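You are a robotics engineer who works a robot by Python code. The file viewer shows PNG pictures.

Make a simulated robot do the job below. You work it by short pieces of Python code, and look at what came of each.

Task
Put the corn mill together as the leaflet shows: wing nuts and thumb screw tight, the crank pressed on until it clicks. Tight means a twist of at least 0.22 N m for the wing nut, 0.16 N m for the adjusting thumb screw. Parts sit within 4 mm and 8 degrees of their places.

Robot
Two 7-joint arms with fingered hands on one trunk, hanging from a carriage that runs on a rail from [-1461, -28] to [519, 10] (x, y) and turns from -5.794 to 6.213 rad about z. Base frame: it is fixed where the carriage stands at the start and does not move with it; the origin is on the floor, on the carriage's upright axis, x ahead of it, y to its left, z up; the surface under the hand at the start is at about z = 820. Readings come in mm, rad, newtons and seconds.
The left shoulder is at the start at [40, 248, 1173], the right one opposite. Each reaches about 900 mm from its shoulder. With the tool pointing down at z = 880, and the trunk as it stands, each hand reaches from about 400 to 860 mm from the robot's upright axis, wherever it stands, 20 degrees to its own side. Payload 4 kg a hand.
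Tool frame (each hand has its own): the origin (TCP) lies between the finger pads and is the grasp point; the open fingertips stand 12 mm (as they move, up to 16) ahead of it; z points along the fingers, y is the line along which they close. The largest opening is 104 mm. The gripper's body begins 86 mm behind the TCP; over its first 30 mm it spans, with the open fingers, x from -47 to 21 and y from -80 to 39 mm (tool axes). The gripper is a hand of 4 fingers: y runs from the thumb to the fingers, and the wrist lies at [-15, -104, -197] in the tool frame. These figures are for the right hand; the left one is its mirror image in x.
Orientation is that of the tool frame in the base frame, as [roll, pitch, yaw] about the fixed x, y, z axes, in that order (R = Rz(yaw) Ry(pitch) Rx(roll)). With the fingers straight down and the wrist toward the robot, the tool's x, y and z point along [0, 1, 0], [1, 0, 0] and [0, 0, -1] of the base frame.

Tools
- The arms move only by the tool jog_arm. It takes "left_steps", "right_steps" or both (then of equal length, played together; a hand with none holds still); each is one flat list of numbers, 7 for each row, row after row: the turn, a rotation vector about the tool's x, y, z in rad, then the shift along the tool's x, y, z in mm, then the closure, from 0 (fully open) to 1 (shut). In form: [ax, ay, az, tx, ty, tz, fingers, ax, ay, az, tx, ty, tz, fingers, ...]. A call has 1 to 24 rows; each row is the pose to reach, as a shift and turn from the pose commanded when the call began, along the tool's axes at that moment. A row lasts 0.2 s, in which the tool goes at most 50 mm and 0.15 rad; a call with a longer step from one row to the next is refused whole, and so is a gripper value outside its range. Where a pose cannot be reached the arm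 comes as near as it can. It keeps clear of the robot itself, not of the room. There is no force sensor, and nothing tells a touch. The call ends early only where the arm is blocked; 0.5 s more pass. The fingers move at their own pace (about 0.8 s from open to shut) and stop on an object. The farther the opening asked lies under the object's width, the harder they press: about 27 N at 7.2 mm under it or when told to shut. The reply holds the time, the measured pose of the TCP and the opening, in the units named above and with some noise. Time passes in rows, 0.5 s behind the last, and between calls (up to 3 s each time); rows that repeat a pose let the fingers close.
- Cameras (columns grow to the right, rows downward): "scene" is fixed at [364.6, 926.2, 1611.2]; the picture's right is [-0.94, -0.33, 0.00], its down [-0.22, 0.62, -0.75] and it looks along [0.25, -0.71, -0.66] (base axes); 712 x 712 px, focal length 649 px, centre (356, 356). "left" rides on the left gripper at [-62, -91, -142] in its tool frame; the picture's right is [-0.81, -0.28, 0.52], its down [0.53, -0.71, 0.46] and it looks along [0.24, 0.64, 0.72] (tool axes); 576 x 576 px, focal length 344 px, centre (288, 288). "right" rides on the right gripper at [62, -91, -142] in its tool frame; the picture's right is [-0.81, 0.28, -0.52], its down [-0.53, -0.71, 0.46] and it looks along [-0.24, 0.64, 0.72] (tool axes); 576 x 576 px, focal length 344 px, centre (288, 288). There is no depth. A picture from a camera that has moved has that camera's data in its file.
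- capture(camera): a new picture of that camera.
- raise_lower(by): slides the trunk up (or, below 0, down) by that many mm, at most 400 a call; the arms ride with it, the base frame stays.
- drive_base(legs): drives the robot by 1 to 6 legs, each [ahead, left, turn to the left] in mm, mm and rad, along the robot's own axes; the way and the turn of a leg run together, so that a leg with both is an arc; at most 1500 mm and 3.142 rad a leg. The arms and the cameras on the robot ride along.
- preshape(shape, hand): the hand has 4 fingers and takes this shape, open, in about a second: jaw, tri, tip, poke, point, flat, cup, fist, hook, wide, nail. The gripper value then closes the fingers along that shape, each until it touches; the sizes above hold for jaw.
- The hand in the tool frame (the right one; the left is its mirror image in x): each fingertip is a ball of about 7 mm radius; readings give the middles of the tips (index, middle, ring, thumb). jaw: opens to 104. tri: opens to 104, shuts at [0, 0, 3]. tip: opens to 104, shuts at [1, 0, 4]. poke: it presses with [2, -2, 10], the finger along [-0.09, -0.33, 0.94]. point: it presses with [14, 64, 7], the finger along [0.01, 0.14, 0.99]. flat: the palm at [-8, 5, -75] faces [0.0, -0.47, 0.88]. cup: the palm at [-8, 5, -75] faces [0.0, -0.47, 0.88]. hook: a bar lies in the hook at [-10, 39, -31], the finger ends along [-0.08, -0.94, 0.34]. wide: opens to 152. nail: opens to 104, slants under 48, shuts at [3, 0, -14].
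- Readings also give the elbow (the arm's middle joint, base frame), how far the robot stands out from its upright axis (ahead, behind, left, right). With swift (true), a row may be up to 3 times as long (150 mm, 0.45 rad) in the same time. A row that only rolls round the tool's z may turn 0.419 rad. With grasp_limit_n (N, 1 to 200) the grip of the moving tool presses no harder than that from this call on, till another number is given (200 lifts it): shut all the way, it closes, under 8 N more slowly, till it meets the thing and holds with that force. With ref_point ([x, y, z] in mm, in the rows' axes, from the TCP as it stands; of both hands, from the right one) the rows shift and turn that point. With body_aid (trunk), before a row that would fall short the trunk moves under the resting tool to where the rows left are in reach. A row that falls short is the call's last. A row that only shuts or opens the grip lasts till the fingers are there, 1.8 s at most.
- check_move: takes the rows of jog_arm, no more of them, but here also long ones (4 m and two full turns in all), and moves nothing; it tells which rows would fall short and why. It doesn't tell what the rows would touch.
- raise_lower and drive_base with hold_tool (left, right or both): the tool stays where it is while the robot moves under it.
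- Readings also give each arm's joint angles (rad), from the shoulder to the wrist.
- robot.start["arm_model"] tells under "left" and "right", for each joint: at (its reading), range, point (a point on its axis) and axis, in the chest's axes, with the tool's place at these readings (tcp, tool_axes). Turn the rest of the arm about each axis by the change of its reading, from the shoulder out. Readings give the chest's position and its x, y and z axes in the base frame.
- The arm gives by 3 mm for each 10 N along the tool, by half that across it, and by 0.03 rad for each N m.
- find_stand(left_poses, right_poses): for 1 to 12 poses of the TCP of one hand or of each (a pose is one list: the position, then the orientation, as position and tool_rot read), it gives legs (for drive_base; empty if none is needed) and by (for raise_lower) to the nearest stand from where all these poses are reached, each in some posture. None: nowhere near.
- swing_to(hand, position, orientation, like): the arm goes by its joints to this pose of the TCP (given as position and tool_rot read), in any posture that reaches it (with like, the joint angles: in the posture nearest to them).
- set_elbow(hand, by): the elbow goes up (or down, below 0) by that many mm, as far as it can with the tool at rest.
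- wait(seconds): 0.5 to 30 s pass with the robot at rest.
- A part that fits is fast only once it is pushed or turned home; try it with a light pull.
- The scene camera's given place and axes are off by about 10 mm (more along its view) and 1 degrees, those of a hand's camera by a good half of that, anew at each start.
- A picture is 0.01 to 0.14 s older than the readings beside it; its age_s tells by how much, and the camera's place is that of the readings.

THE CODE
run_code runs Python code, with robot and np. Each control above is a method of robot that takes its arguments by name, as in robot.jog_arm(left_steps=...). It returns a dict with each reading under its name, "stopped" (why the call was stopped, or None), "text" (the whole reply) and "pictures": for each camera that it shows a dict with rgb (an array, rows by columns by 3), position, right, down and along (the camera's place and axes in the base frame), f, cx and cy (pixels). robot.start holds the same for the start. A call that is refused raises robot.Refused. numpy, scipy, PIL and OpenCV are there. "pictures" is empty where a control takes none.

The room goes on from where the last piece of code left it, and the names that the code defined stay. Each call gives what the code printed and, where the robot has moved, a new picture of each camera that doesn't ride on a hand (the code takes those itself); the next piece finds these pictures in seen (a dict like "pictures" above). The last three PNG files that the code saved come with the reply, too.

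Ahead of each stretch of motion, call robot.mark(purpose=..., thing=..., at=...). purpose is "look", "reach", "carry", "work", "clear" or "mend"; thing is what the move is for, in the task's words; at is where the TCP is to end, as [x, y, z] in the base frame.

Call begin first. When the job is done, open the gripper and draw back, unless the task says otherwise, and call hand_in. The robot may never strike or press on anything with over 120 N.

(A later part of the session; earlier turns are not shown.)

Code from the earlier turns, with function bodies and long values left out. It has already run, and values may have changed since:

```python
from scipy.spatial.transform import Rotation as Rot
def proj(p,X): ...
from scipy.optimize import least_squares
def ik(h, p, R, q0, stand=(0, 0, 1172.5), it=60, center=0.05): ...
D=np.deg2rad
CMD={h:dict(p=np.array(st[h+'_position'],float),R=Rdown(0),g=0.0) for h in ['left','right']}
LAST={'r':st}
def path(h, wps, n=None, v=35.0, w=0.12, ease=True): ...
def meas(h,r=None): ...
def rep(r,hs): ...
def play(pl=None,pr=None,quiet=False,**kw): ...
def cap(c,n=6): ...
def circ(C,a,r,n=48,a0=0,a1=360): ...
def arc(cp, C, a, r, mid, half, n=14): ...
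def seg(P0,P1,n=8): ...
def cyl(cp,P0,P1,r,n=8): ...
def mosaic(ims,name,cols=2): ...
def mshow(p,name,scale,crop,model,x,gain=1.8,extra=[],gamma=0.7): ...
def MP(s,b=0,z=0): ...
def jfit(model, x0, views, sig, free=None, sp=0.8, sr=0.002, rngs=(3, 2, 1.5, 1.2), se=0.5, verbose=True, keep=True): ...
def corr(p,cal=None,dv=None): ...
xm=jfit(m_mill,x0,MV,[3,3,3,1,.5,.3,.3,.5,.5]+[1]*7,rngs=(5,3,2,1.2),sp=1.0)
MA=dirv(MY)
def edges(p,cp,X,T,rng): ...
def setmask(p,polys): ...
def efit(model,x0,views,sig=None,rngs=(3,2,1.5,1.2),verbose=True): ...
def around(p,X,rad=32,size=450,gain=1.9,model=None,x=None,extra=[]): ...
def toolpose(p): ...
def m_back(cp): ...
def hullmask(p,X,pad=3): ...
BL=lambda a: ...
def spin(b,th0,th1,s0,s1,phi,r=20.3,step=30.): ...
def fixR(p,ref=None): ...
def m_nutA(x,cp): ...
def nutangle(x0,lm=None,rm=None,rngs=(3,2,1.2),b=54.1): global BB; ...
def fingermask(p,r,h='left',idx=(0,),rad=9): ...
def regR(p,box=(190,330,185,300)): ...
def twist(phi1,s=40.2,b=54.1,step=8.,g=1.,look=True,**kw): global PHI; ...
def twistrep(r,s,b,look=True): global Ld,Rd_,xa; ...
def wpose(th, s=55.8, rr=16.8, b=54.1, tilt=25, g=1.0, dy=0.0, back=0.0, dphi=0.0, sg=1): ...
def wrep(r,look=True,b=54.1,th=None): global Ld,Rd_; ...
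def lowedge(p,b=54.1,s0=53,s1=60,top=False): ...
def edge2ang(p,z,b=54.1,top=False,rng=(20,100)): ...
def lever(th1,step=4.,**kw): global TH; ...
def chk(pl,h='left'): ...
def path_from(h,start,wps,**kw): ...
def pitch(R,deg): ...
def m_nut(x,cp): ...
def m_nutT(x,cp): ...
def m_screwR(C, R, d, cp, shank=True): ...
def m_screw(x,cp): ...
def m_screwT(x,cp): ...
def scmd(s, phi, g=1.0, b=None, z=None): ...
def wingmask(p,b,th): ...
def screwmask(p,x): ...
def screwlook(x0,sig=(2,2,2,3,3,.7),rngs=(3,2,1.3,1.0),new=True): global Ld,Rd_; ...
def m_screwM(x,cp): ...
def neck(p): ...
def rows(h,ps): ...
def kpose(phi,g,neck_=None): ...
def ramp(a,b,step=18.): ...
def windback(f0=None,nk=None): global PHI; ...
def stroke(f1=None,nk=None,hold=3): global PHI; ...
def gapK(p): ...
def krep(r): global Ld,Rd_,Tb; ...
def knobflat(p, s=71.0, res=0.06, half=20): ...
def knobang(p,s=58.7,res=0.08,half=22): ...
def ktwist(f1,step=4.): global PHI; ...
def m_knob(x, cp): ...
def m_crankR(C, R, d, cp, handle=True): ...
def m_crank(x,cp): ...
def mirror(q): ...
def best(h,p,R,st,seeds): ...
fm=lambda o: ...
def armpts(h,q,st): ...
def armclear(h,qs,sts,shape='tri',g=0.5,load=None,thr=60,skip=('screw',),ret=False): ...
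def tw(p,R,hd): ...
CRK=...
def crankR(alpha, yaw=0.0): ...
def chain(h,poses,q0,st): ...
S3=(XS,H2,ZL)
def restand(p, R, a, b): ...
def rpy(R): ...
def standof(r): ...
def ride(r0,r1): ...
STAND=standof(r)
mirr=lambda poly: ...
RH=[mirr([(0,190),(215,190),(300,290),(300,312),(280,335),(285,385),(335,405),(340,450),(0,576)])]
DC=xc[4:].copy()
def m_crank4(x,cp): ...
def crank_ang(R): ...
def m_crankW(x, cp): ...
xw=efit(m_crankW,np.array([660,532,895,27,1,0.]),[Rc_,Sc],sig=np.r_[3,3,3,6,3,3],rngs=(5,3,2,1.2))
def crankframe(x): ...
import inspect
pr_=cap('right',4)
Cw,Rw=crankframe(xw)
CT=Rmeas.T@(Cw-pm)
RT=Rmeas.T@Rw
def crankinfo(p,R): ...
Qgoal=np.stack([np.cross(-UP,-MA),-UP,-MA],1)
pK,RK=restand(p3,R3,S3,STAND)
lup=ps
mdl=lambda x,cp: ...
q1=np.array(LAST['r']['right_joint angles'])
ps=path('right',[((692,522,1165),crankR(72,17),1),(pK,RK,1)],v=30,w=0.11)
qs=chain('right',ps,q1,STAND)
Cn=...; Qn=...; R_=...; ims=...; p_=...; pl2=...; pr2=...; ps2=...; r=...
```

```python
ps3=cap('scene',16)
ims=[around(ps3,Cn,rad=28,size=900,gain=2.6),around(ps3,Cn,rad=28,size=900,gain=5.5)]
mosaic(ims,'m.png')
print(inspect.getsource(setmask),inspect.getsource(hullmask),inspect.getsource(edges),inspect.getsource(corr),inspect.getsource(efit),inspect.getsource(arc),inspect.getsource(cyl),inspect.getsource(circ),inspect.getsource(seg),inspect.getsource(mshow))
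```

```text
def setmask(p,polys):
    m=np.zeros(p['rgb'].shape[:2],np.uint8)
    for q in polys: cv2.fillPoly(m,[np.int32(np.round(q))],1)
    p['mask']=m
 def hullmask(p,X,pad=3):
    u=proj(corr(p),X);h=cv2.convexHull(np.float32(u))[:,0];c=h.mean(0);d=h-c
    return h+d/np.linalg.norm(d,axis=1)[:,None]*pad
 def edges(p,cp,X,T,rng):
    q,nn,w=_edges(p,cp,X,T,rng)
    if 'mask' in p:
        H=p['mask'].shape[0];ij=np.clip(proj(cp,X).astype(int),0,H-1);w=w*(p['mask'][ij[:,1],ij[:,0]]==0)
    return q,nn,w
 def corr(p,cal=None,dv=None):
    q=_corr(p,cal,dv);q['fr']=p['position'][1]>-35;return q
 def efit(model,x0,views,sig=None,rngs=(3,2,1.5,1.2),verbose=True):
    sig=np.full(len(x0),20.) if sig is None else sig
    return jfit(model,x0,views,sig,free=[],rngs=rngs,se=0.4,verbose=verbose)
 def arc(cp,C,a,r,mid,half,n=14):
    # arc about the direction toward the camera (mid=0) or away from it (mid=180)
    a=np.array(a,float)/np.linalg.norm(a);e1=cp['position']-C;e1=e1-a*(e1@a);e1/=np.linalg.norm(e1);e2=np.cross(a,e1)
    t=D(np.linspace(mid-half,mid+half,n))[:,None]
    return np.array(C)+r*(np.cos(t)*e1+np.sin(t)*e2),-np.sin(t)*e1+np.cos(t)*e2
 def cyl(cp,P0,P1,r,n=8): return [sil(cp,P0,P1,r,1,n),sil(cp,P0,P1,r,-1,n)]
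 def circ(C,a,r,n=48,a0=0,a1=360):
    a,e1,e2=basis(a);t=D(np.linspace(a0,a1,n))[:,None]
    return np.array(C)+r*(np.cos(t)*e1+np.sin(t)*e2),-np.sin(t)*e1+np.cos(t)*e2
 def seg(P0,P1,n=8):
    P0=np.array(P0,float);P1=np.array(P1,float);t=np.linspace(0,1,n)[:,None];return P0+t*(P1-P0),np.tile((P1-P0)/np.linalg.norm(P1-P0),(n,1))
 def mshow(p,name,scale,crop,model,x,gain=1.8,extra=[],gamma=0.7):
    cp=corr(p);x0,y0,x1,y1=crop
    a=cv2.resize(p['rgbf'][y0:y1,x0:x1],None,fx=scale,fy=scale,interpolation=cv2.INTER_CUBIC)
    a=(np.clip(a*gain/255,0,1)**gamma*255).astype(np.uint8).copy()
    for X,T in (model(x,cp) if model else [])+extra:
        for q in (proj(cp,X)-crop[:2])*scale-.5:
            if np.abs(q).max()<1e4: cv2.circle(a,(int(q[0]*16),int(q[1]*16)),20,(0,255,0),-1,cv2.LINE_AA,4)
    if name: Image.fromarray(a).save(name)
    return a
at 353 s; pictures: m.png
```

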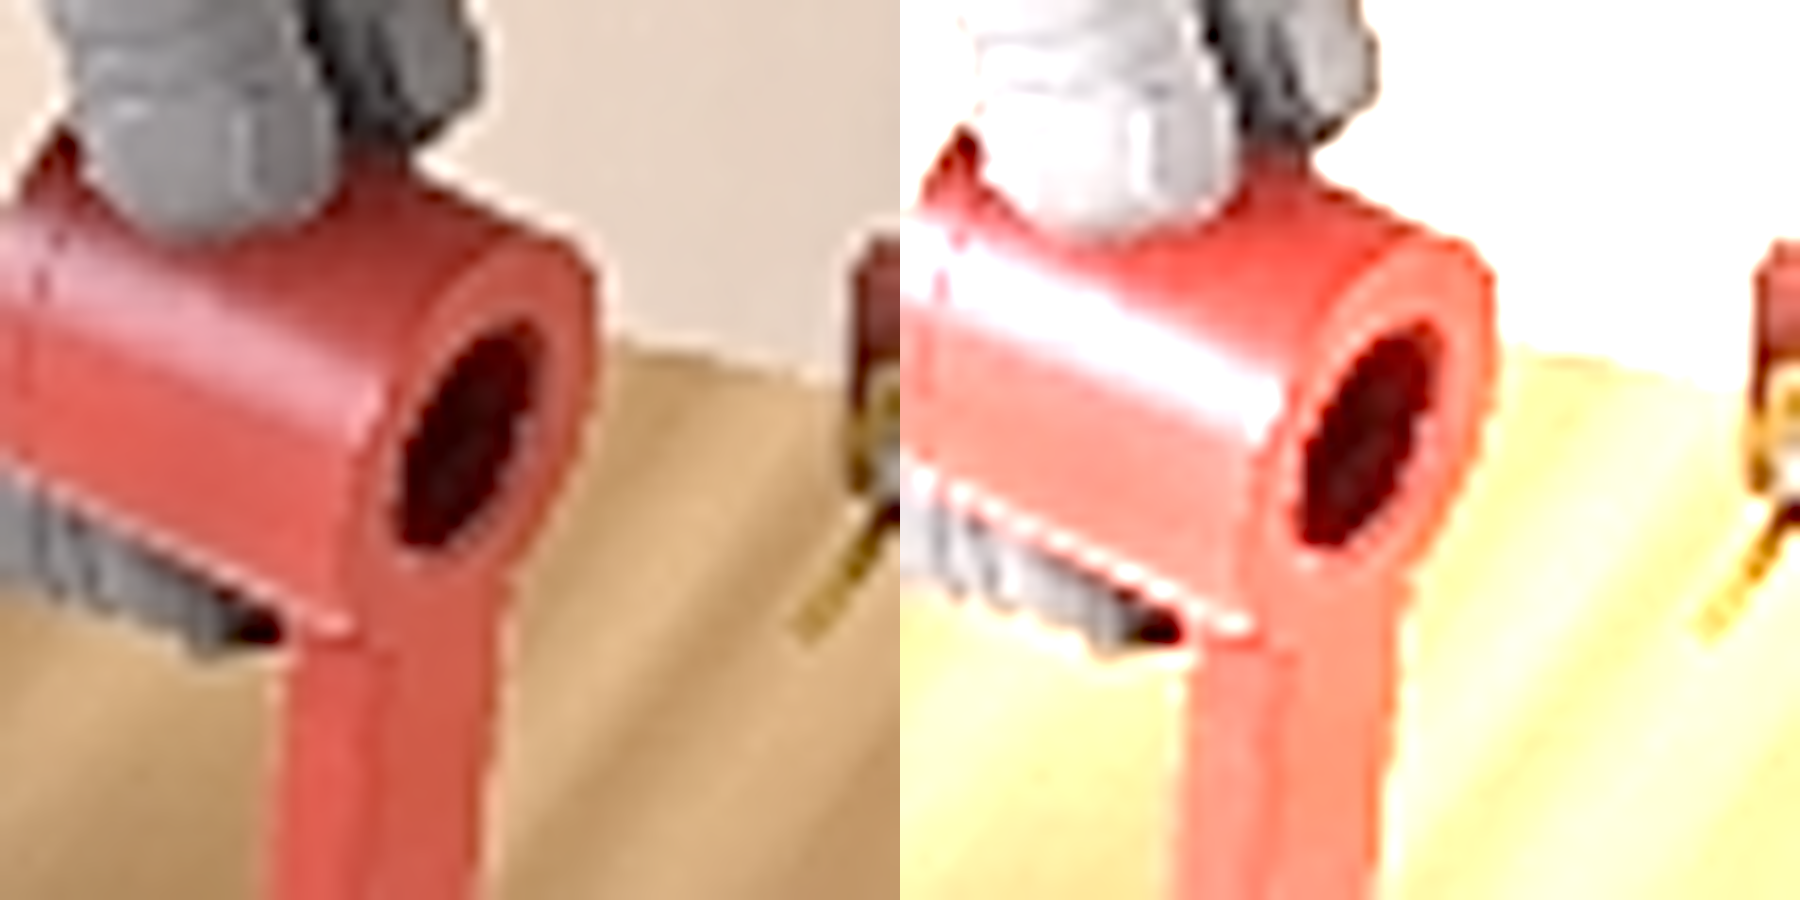

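```python
def m_crankG(C,R,cp,rm=8.6):
    rh,hh,L,w,t,rb,hb=DC;u,v,n=R.T;wv=cp['position']-C;out=[]
    face=wv@n<0;top=wv@n>hh+10
    out+=cyl(cp,C+n*(2 if face else t+2),C+n*(hh-2),rh,8)
    if face: 
        t_=D(np.linspace(50,310,26))[:,None];out+=[(C+(rh-.2)*(np.cos(t_)*v+np.sin(t_)*u),-np.sin(t_)*v+np.cos(t_)*u),arc(cp,C+n*hh,n,rh-.4,0,70,12)]
    else:
        out+=[circ(C+n*(hh-.7),n,rh-.3,36) if top else arc(cp,C+n*hh,n,rh-.5,0,70,14),arc(cp,C,n,rh-.2,0,55,12)]
    # the arm: its two outline edges
    cs=[(a*w,b) for a in(-1,1) for b in(0,t)];m=C+v*70;d=m-cp['position'];s=np.cross(d,v);s/=np.linalg.norm(s)
    k=[(u*a+n*b)@s for a,b in cs]
    for i in (np.argmin(k),np.argmax(k)):
        o=u*cs[i][0]+n*cs[i][1];out+=[seg(C+v*20+o,C+v*(L-18)+o,22)]
    if cp['cam']!='right':
        t_=D(np.linspace(-100,100,14))[:,None];E=C+v*L
        if face: out+=[(E+hb*(np.cos(t_)*v+np.sin(t_)*u),-np.sin(t_)*v+np.cos(t_)*u)]
        else: out+=[arc(cp,E,n,hb,0,50,8)]
        out+=cyl(cp,E+n*45,E+n*62,rb,5)
    return out
def inhand(x): return np.array(x[:3]),Rot.from_rotvec(D(np.array(x[3:6]))).as_matrix()@np.diag([1,-1,-1.])
def mk_hand(pose):
    def m(x,cp):
        c,Q=inhand(x);C=pose[0]+pose[1]@c
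        if cp['cam']=='scene' and len(x)>6: C=C+x[6:9]
        return m_crankG(C,pose[1]@Q,cp)
    return m
pose2=toolpose(pr2);print(pose2[0],meas('right')[0])
mh=mk_hand(pose2)
print(RH if isinstance(RH,list) else type(RH))
x=np.r_[0,0,24,1,0,0,0,0,0.]
ims=[around(ps3,Cn+[0,0,-60],rad=110,size=900,gain=2.3,model=mh,x=x),mshow(pr2,None,900/400,(130,176,530,576),mh,x,1.5)]
mosaic(ims,'m.png')
```

```text
[ 608.38  380.28 1259.8 ] [ 607.9  379.9 1257.9]
[[(576, 190), (361, 190), (276, 290), (276, 312), (296, 335), (291, 385), (241, 405), (236, 450), (576, 576)]]
at 353 s; pictures: m.png
```

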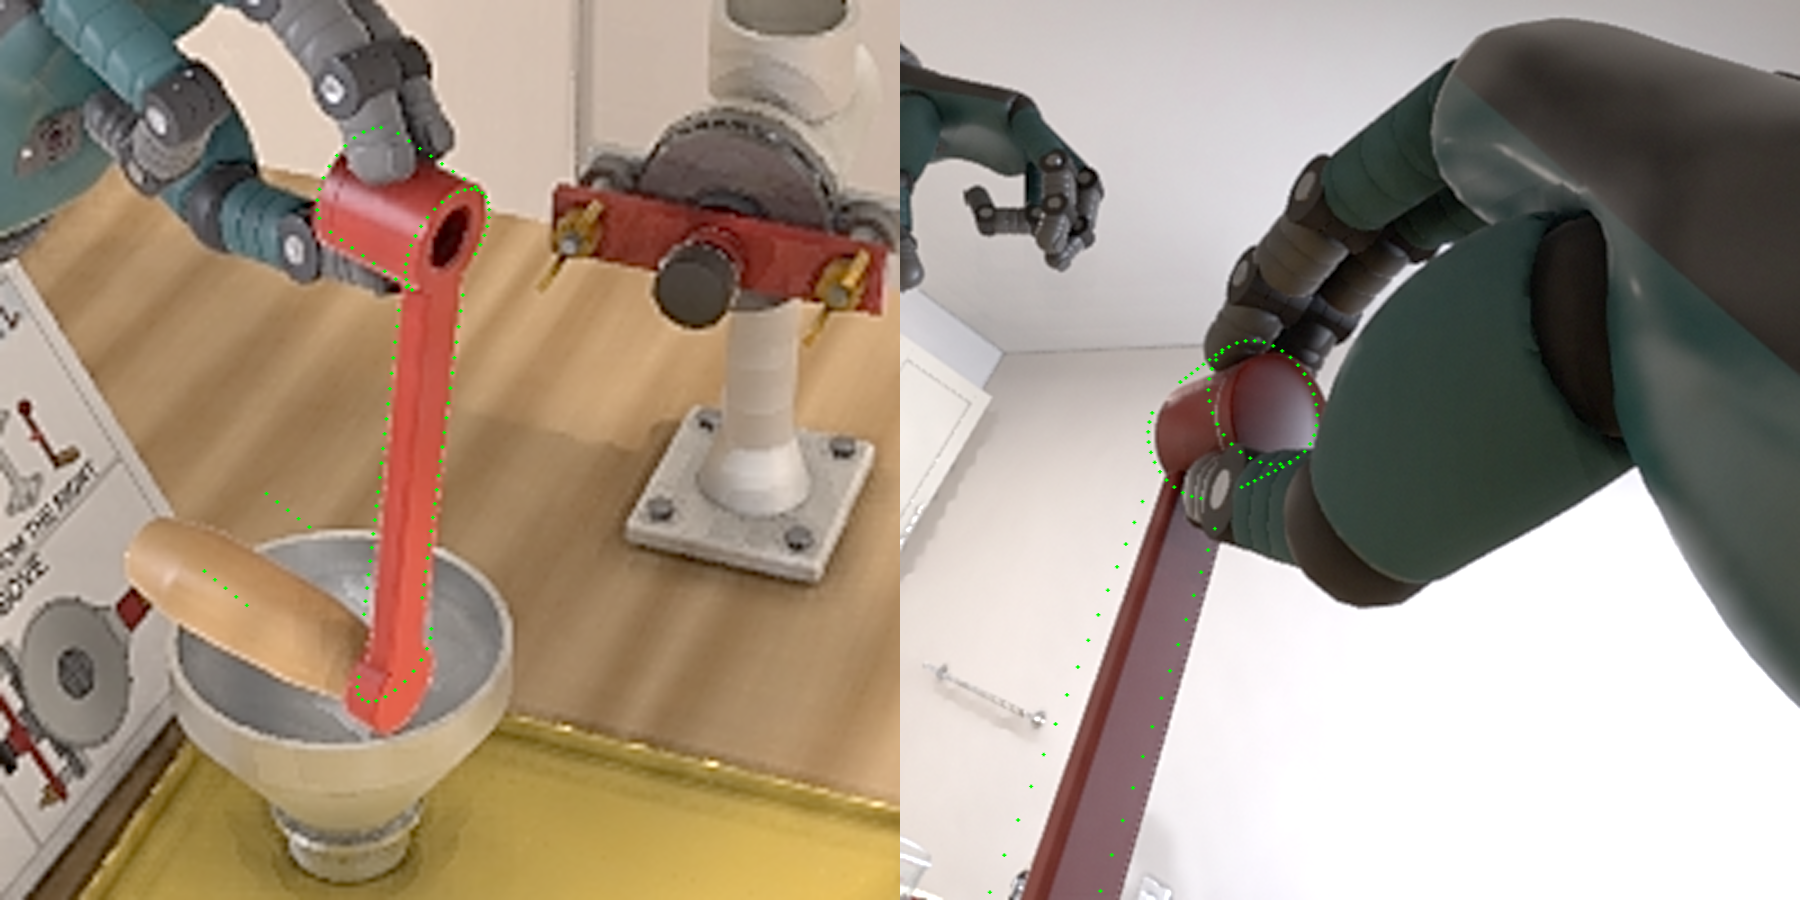

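```python
def crop_of(p,X,rad,size):
    cp=corr(p);u=proj(cp,X);z=(np.array(X)-cp['position'])@cp['along'];h=int(rad*p['f']/z);H=p['rgb'].shape[0]
    x0,y0=int(np.clip(u[0]-h,0,H-2*h)),int(np.clip(u[1]-h,0,H-2*h));return lambda q:np.array(q,float)*(2*h/size)+[x0,y0]
f1=crop_of(ps3,Cn+[0,0,-60],110,900);f2=lambda q:np.array(q,float)/2.25+[130,176]
def res(x):
    c,Q=inhand(x);C=pose2[0]+pose2[1]@c;u,v,n=(pose2[1]@Q).T;cs,cr=corr(ps3),corr(pr2);o=x[6:9]
    a=proj(cr,C+v*40+n*3);b=proj(cr,C+v*80+n*3);m=f2((168,900));dl=(b-a)/np.linalg.norm(b-a)
    return np.r_[proj(cs,C+o)-f1((449,237)),proj(cs,C+v*141+o)-f1((403,688)),(proj(cs,C+v*141+n*88+o)-f1((142,552)))*.4,proj(cr,C+n*29)-f2((377,405)),dl[0]*(m-a)[1]-dl[1]*(m-a)[0],o/1.5,(x[:3]-[0,0,24])/5]
x=least_squares(res,x).x;print(x)
setmask(pr2,[np.array([f2(q) for q in [(300,340),(330,372),(360,352),(400,358),(425,395),(900,0),(300,0)]]),np.array([f2(q) for q in [(283,465),(330,443),(410,450),(415,410),(900,300),(900,900),(400,590),(318,545),(283,510)]])])
setmask(ps3,[np.array([f1(q) for q in [(340,155),(360,182),(410,178),(425,165),(460,150),(440,100),(330,100)]]),np.array([f1(q) for q in [(330,245),(402,290),(398,300),(320,285)]])])
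xh2=jfit(mh,x,[ps3,pr2],[5,5,5,6,6,6,1.5,1.5,1.5],free=[],rngs=(4,3,2,1.5))
ims=[around(ps3,Cn+[0,0,-60],rad=110,size=900,gain=2.3,model=mh,x=xh2),mshow(pr2,None,900/400,(130,176,530,576),mh,xh2,1.5)]
mosaic(ims,'m.png')
c,Q=inhand(xh2);print(pose2[1]@Q)
```

```text
[-0.13  2.58 24.29 -3.07  6.24 -4.19 -0.31 -0.2  -0.25]
fit [-1.32  0.9  24.14 -2.92  7.16 -3.95 -0.82 -1.63 -0.44] 
 sd [0.24 0.38 0.59 0.12 0.18 0.1  0.55 0.98 0.7 ]
[[-0.25  0.11  0.96]
 [-0.97  0.02 -0.25]
 [-0.05 -0.99  0.1 ]]
at 353 s; pictures: m.png
```

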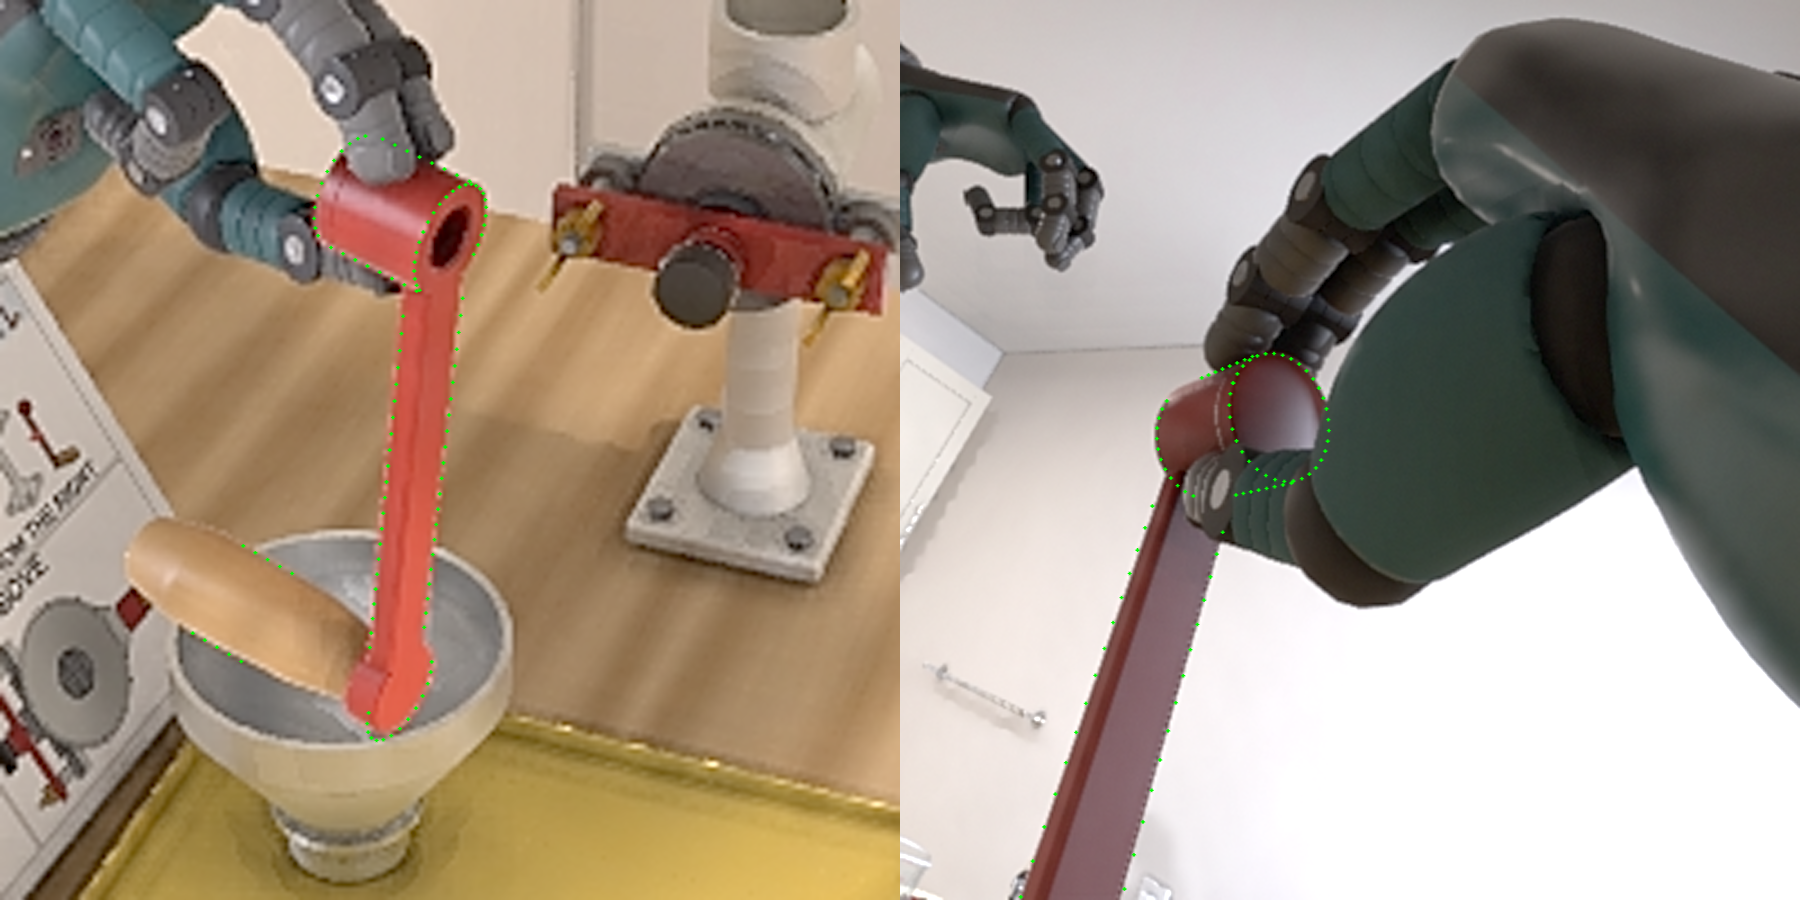

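```python
def loadof(x):
    c,Q=inhand(x);u,v,n=Q.T;S=[]
    for t in (0,14,24): S.append(np.r_[c+n*t,14.5])
    for t in np.linspace(14,141,11): S.append(np.r_[c+v*t+n*3,9])
    for t in np.linspace(3,78,7): S.append(np.r_[c+v*141+n*t,14.5])
    return np.array(S)
CRK=loadof(xh2)
qr=np.array(LAST['r']['right_joint angles']);ql=np.array(LAST['r']['left_joint angles'])
sts=[(100,h_,1372) for h_ in np.linspace(STAND[1],0.1,30)]+[(100,0.1,z) for z in np.linspace(1372,1143,12)]
armclear('right',[qr]*len(sts),sts,'tri',1.0,load=CRK,thr=90,skip=('screw','crank'))
armclear('left',[ql]*len(sts),sts,'tri',0.45,thr=90,skip=('screw','crank'))
print(standof(LAST['r']),LAST['r']['robot x, y, heading'])
# insertion poses
c,Q=inhand(xh2);Rins=Qgoal@Q.T
for s in (-235,-170,-152,-125,-110):
    p=MP(s,0.6,-1.8)-Rins@c;o=ik('right',p,Rins,qr,S3);print(s,p.round(),o[0],round(o[1],1),round(o[2],2),o[3].round())
```

```text
{('table', 'load'): (46, 41), ('mill', 'load'): (57, 21), ('table', 'arm'): (87, 41), ('table', 'wrist'): (87, 41)} of 42
   {('mill', 'fingers'): (70, 41), ('mill', 'thumb'): (78, 41)} of 42
(100.5, 1.2727017623520638, 1373.8) [100.5, 2.9, 1.275]
-235 [ 644. -315. 1004.] [ 0.73  1.18 -1.07  1.22  0.45  1.58  1.21] 0.0 0.43 [ 304. -518. 1042.]
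-170 [ 643. -250. 1004.] [ 0.74  1.16 -1.1   1.38  0.46  1.43  1.11] 0.0 0.57 [ 307. -515. 1039.]
-152 [ 643. -232. 1004.] [ 0.75  1.15 -1.11  1.41  0.46  1.39  1.09] 0.0 0.61 [ 310. -513. 1037.]
-125 [ 642. -205. 1004.] [ 0.76  1.13 -1.12  1.46  0.46  1.34  1.05] 0.0 0.67 [ 314. -509. 1034.]
-110 [ 642. -190. 1004.] [ 0.76  1.12 -1.13  1.48  0.46  1.3   1.03] 0.0 0.7 [ 317. -506. 1031.]
at 353 s; pictures: none, as the robot has not moved
```

```python
robot.mark(purpose='carry',thing='crank',at=[644.,-315.,1030.])
r0=LAST['r']
r=robot.drive_base(legs=[[0,0,0.1-standof(r0)[1]]]);LAST['r']=r;ride(r0,r);STAND=standof(r)
print(r['stopped'],STAND);rep(r,['left','right'])
if not r['stopped'] and abs(r['right_finger_gap']-15)<3:
    dz=1143-1372.
    r=robot.raise_lower(by=dz);LAST['r']=r
    for h in CMD: CMD[h]['p']=CMD[h]['p']+[0,0,dz]
    STAND=standof(r);print(r['stopped'],STAND);rep(r,['left','right']);print(r['right_fingertips'])
cap('left',2);pl4=cap('left',6);pr4=cap('right',6);ps4=cap('scene',4)
mosaic([mshow(pl4,None,1.55,(0,0,576,576),None,None,1.5),mshow(pr4,None,1.55,(0,0,576,576),None,None,1.5)],'m.png')
```

```text
None (98.2, 0.08861382646500313, 1373.8)
left t 356.6 pos [ 568.6  -89.5 1355. ] d [ 2.42 -0.24 -0.05] drot(deg) [-0.07 -0.22  0.41] gap 55.2 q [ 1.71  0.34 -1.42  2.13  0.6  -1.3   1.29]
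right t 356.6 pos [ 641.3 -324.9 1256.9] d [ 2.06 -1.37 -1.82] drot(deg) [0.11 0.06 0.05] gap 15.5 q [ 0.95  1.16 -1.22  1.12  0.36  1.69  1.3 ]
None (98.2, 0.08831500272230232, 1145.5)
left t 360.2 pos [ 567.9  -90.7 1128. ] d [ 1.72 -1.44  1.95] drot(deg) [-0.07 -0.22  0.41] gap 55.2 q [ 1.71  0.34 -1.42  2.13  0.6  -1.3   1.29]
right t 360.2 pos [ 642.3 -325.8 1030.8] d [ 3.06 -2.27  1.08] drot(deg) [0.05 0.06 0.17] gap 16.6 q [ 0.95  1.15 -1.21  1.12  0.36  1.7   1.3 ]
[[8.1, 10.6, 1.5], [-15.9, 13.8, 3.2], [-25.2, -4.1, -65.7], [5.7, -11.1, 1.0]]
at 360 s; pictures: scene, m.png
```

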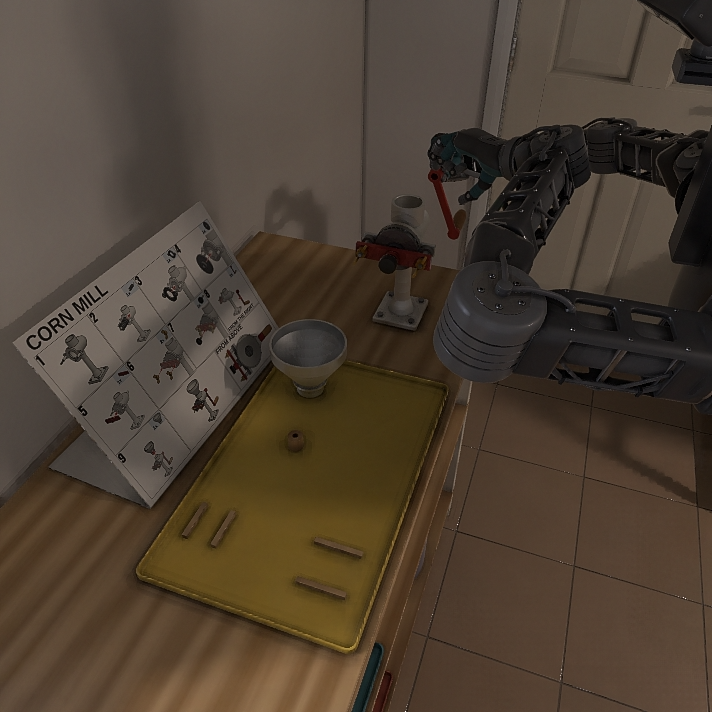

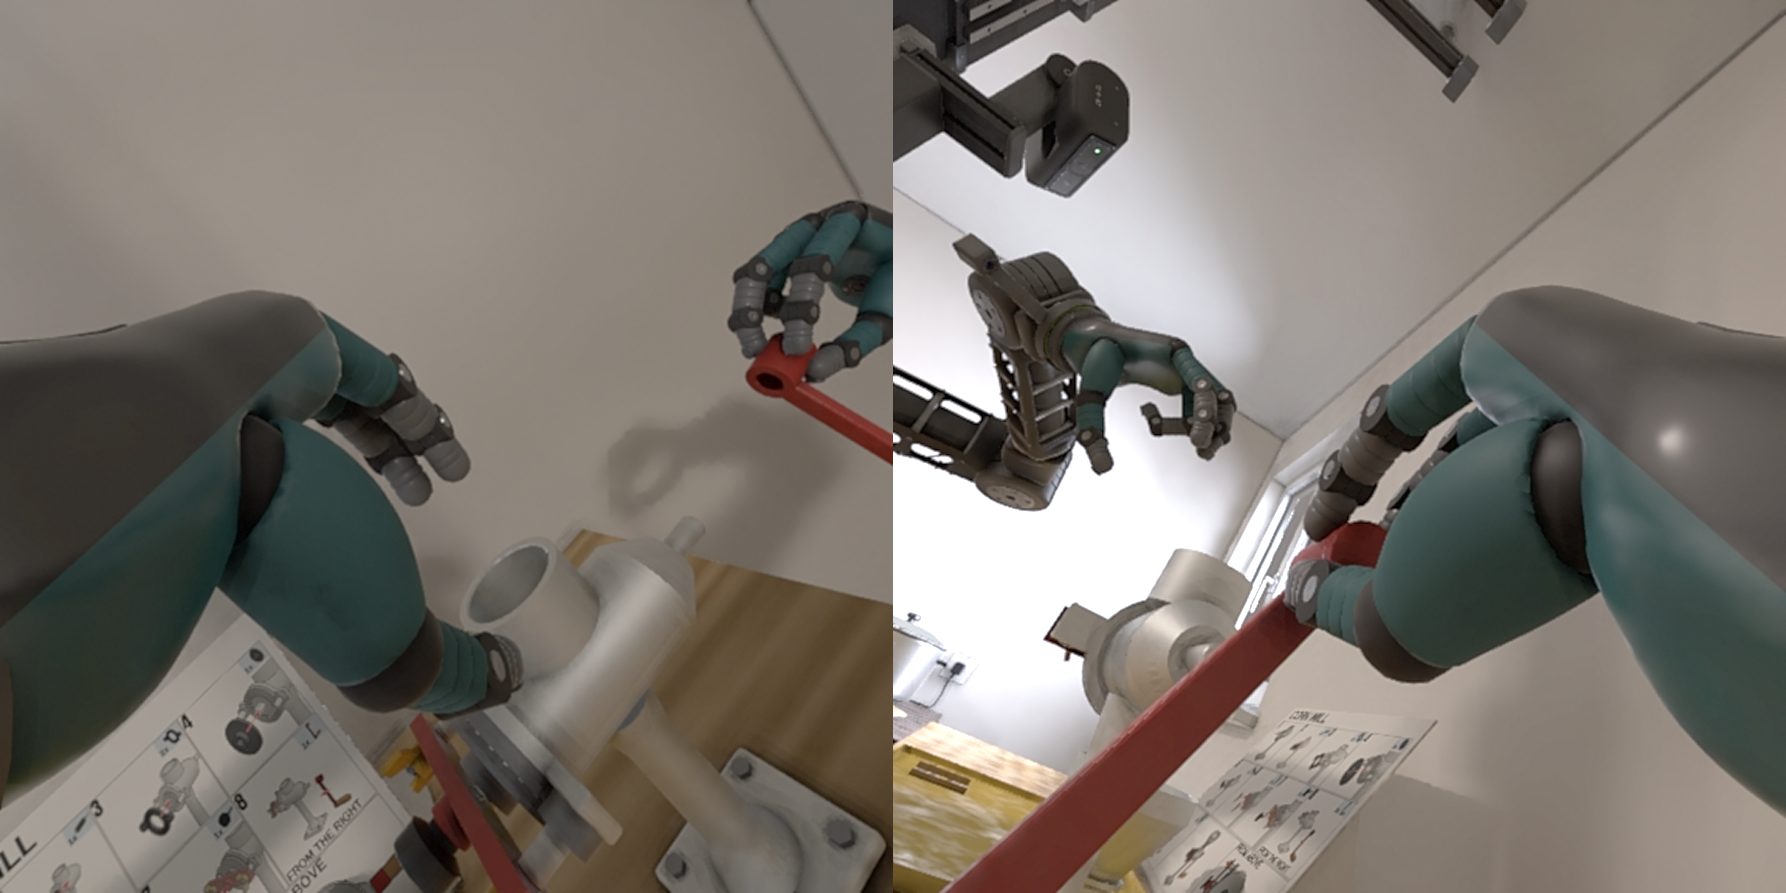

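```python
rr=robot.check_move(right_steps=[0,0,0,0,0,1,1]);print(rr['text'][:1500])
pl5=cap('left',6);pr5=cap('right',6);ps5=cap('scene',6)
p_,R_=meas('right');Cn=p_+R_@np.array([-5,0,12])
mosaic([around(pl4,Cn,rad=50,size=600,gain=2.2),around(pl5,Cn,rad=50,size=600,gain=2.2),around(ps5,Cn+[0,0,-40],rad=130,size=600,gain=2.4),around(pr4,Cn,rad=50,size=600,gain=2),around(pr5,Cn,rad=50,size=600,gain=2),around(ps4,Cn+[0,0,-40],rad=130,size=600,gain=2.4)],'m.png',cols=3)
```

```text
every row is in reach
right fingertips at the last pose, as now bent (base frame): [[633.0, -320.0, 1039.0], [657.0, -318.0, 1043.0], [667.0, -388.0, 1035.0], [635.0, -324.0, 1018.0]]
at 360 s; pictures: scene, m.png
```

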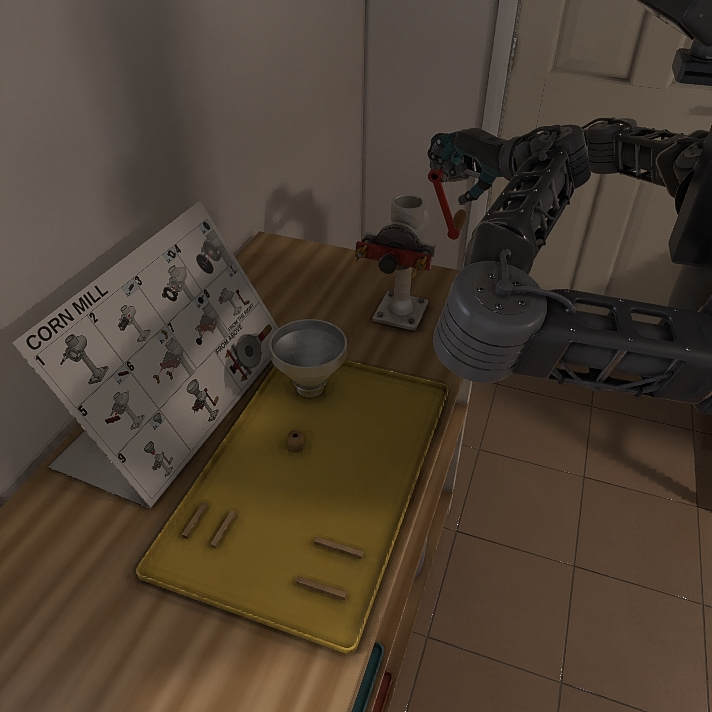

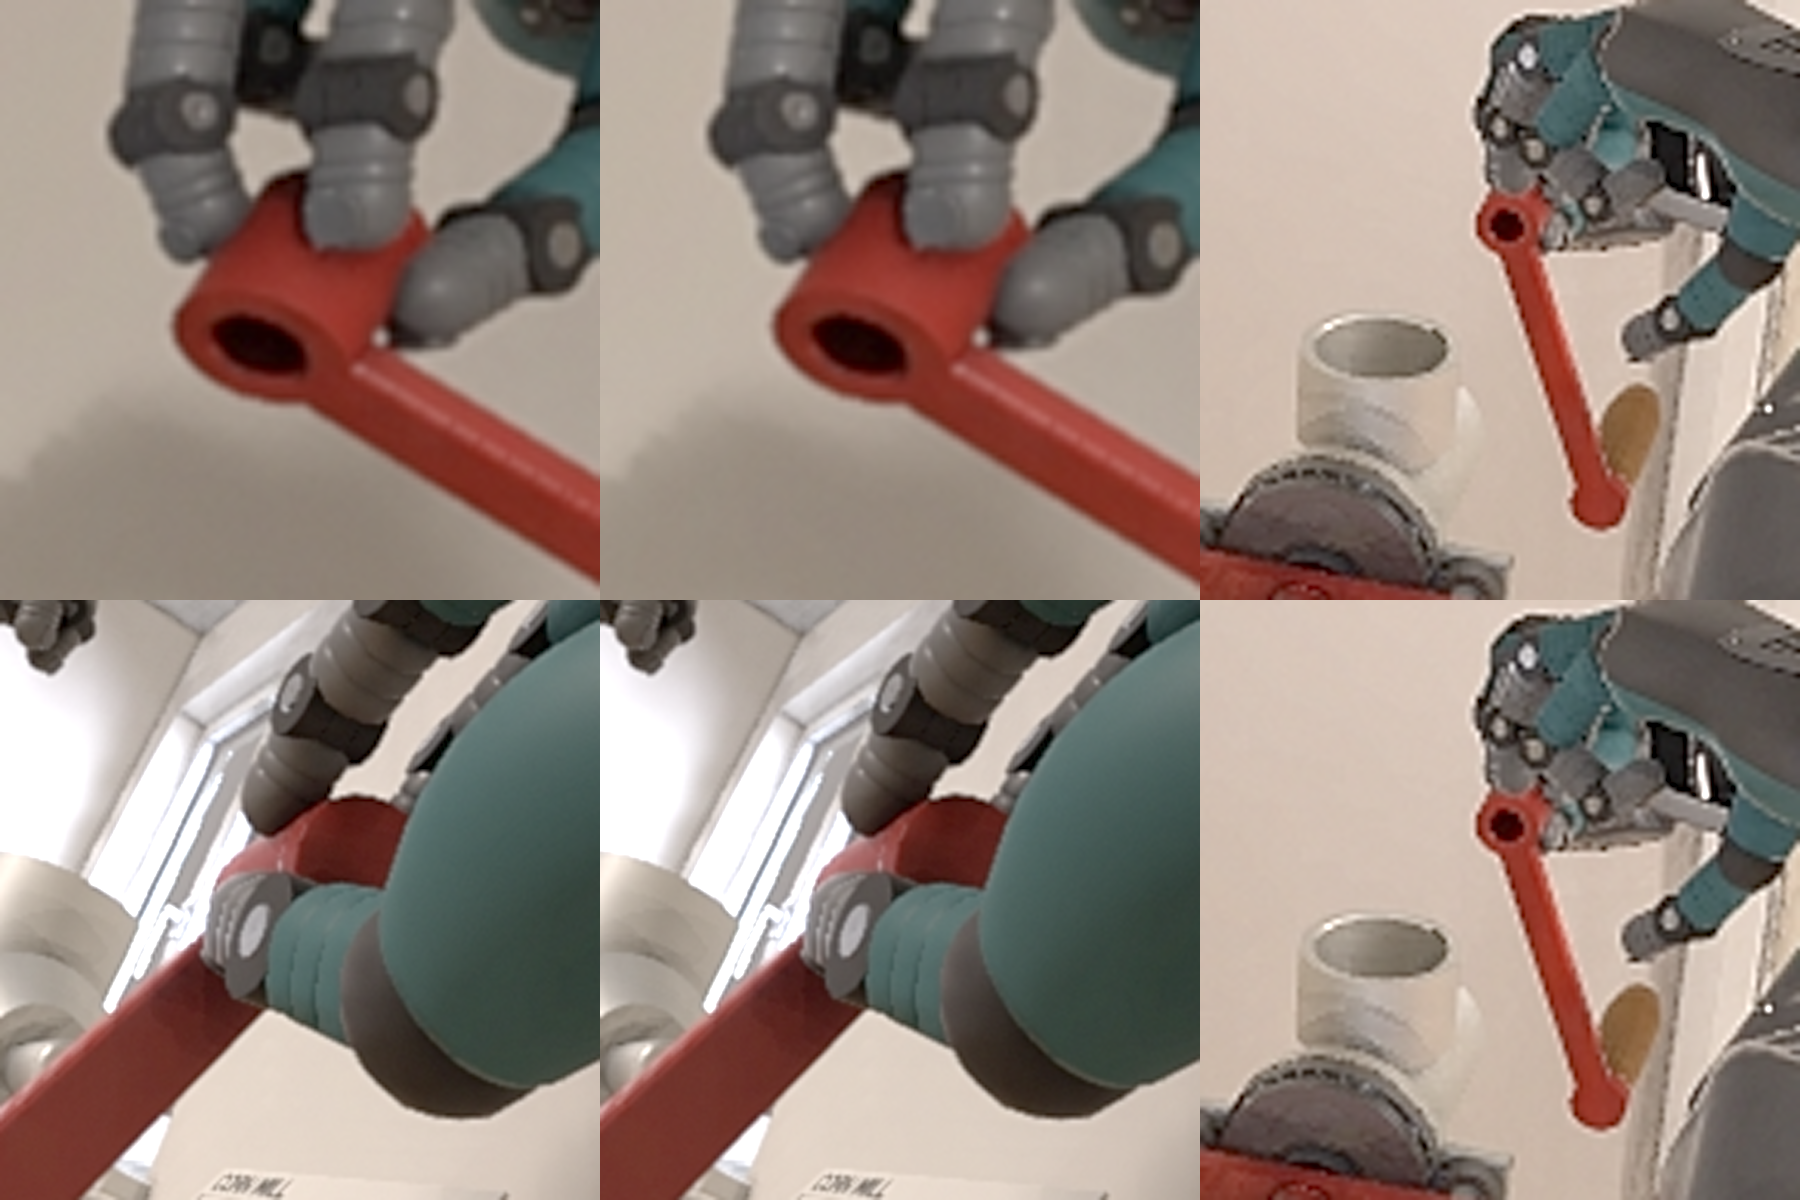

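```python
pl5=cap('left',16);pr5=cap('right',16);ps5=cap('scene',10)
print(xm)
def m_tail0(x,cp): return cyl(cp,MP(-128,.6,-1.8),MP(-151,.6,-1.8),7,6)+[circ(MP(-152,.6,-1.8),MA,7,20)]+m_back(cp)
mosaic([around(pl5,MP(-90,0,10),rad=85,size=900,gain=1.8,model=m_tail0),around(pr5,MP(-100,0,10),rad=85,size=900,gain=1.2,model=m_tail0),around(pl5,MP(-135,0,0),rad=35,size=900,gain=1.8),around(pr5,MP(-135,0,0),rad=35,size=900,gain=1.2)],'m.png')
```

```text
[ 643.18  -56.3  1005.58    1.04   54.12    3.37    6.03   30.08   54.93
   25.29   41.79   50.12   61.64   30.02   24.45    8.15]
at 360 s; pictures: m.png
```

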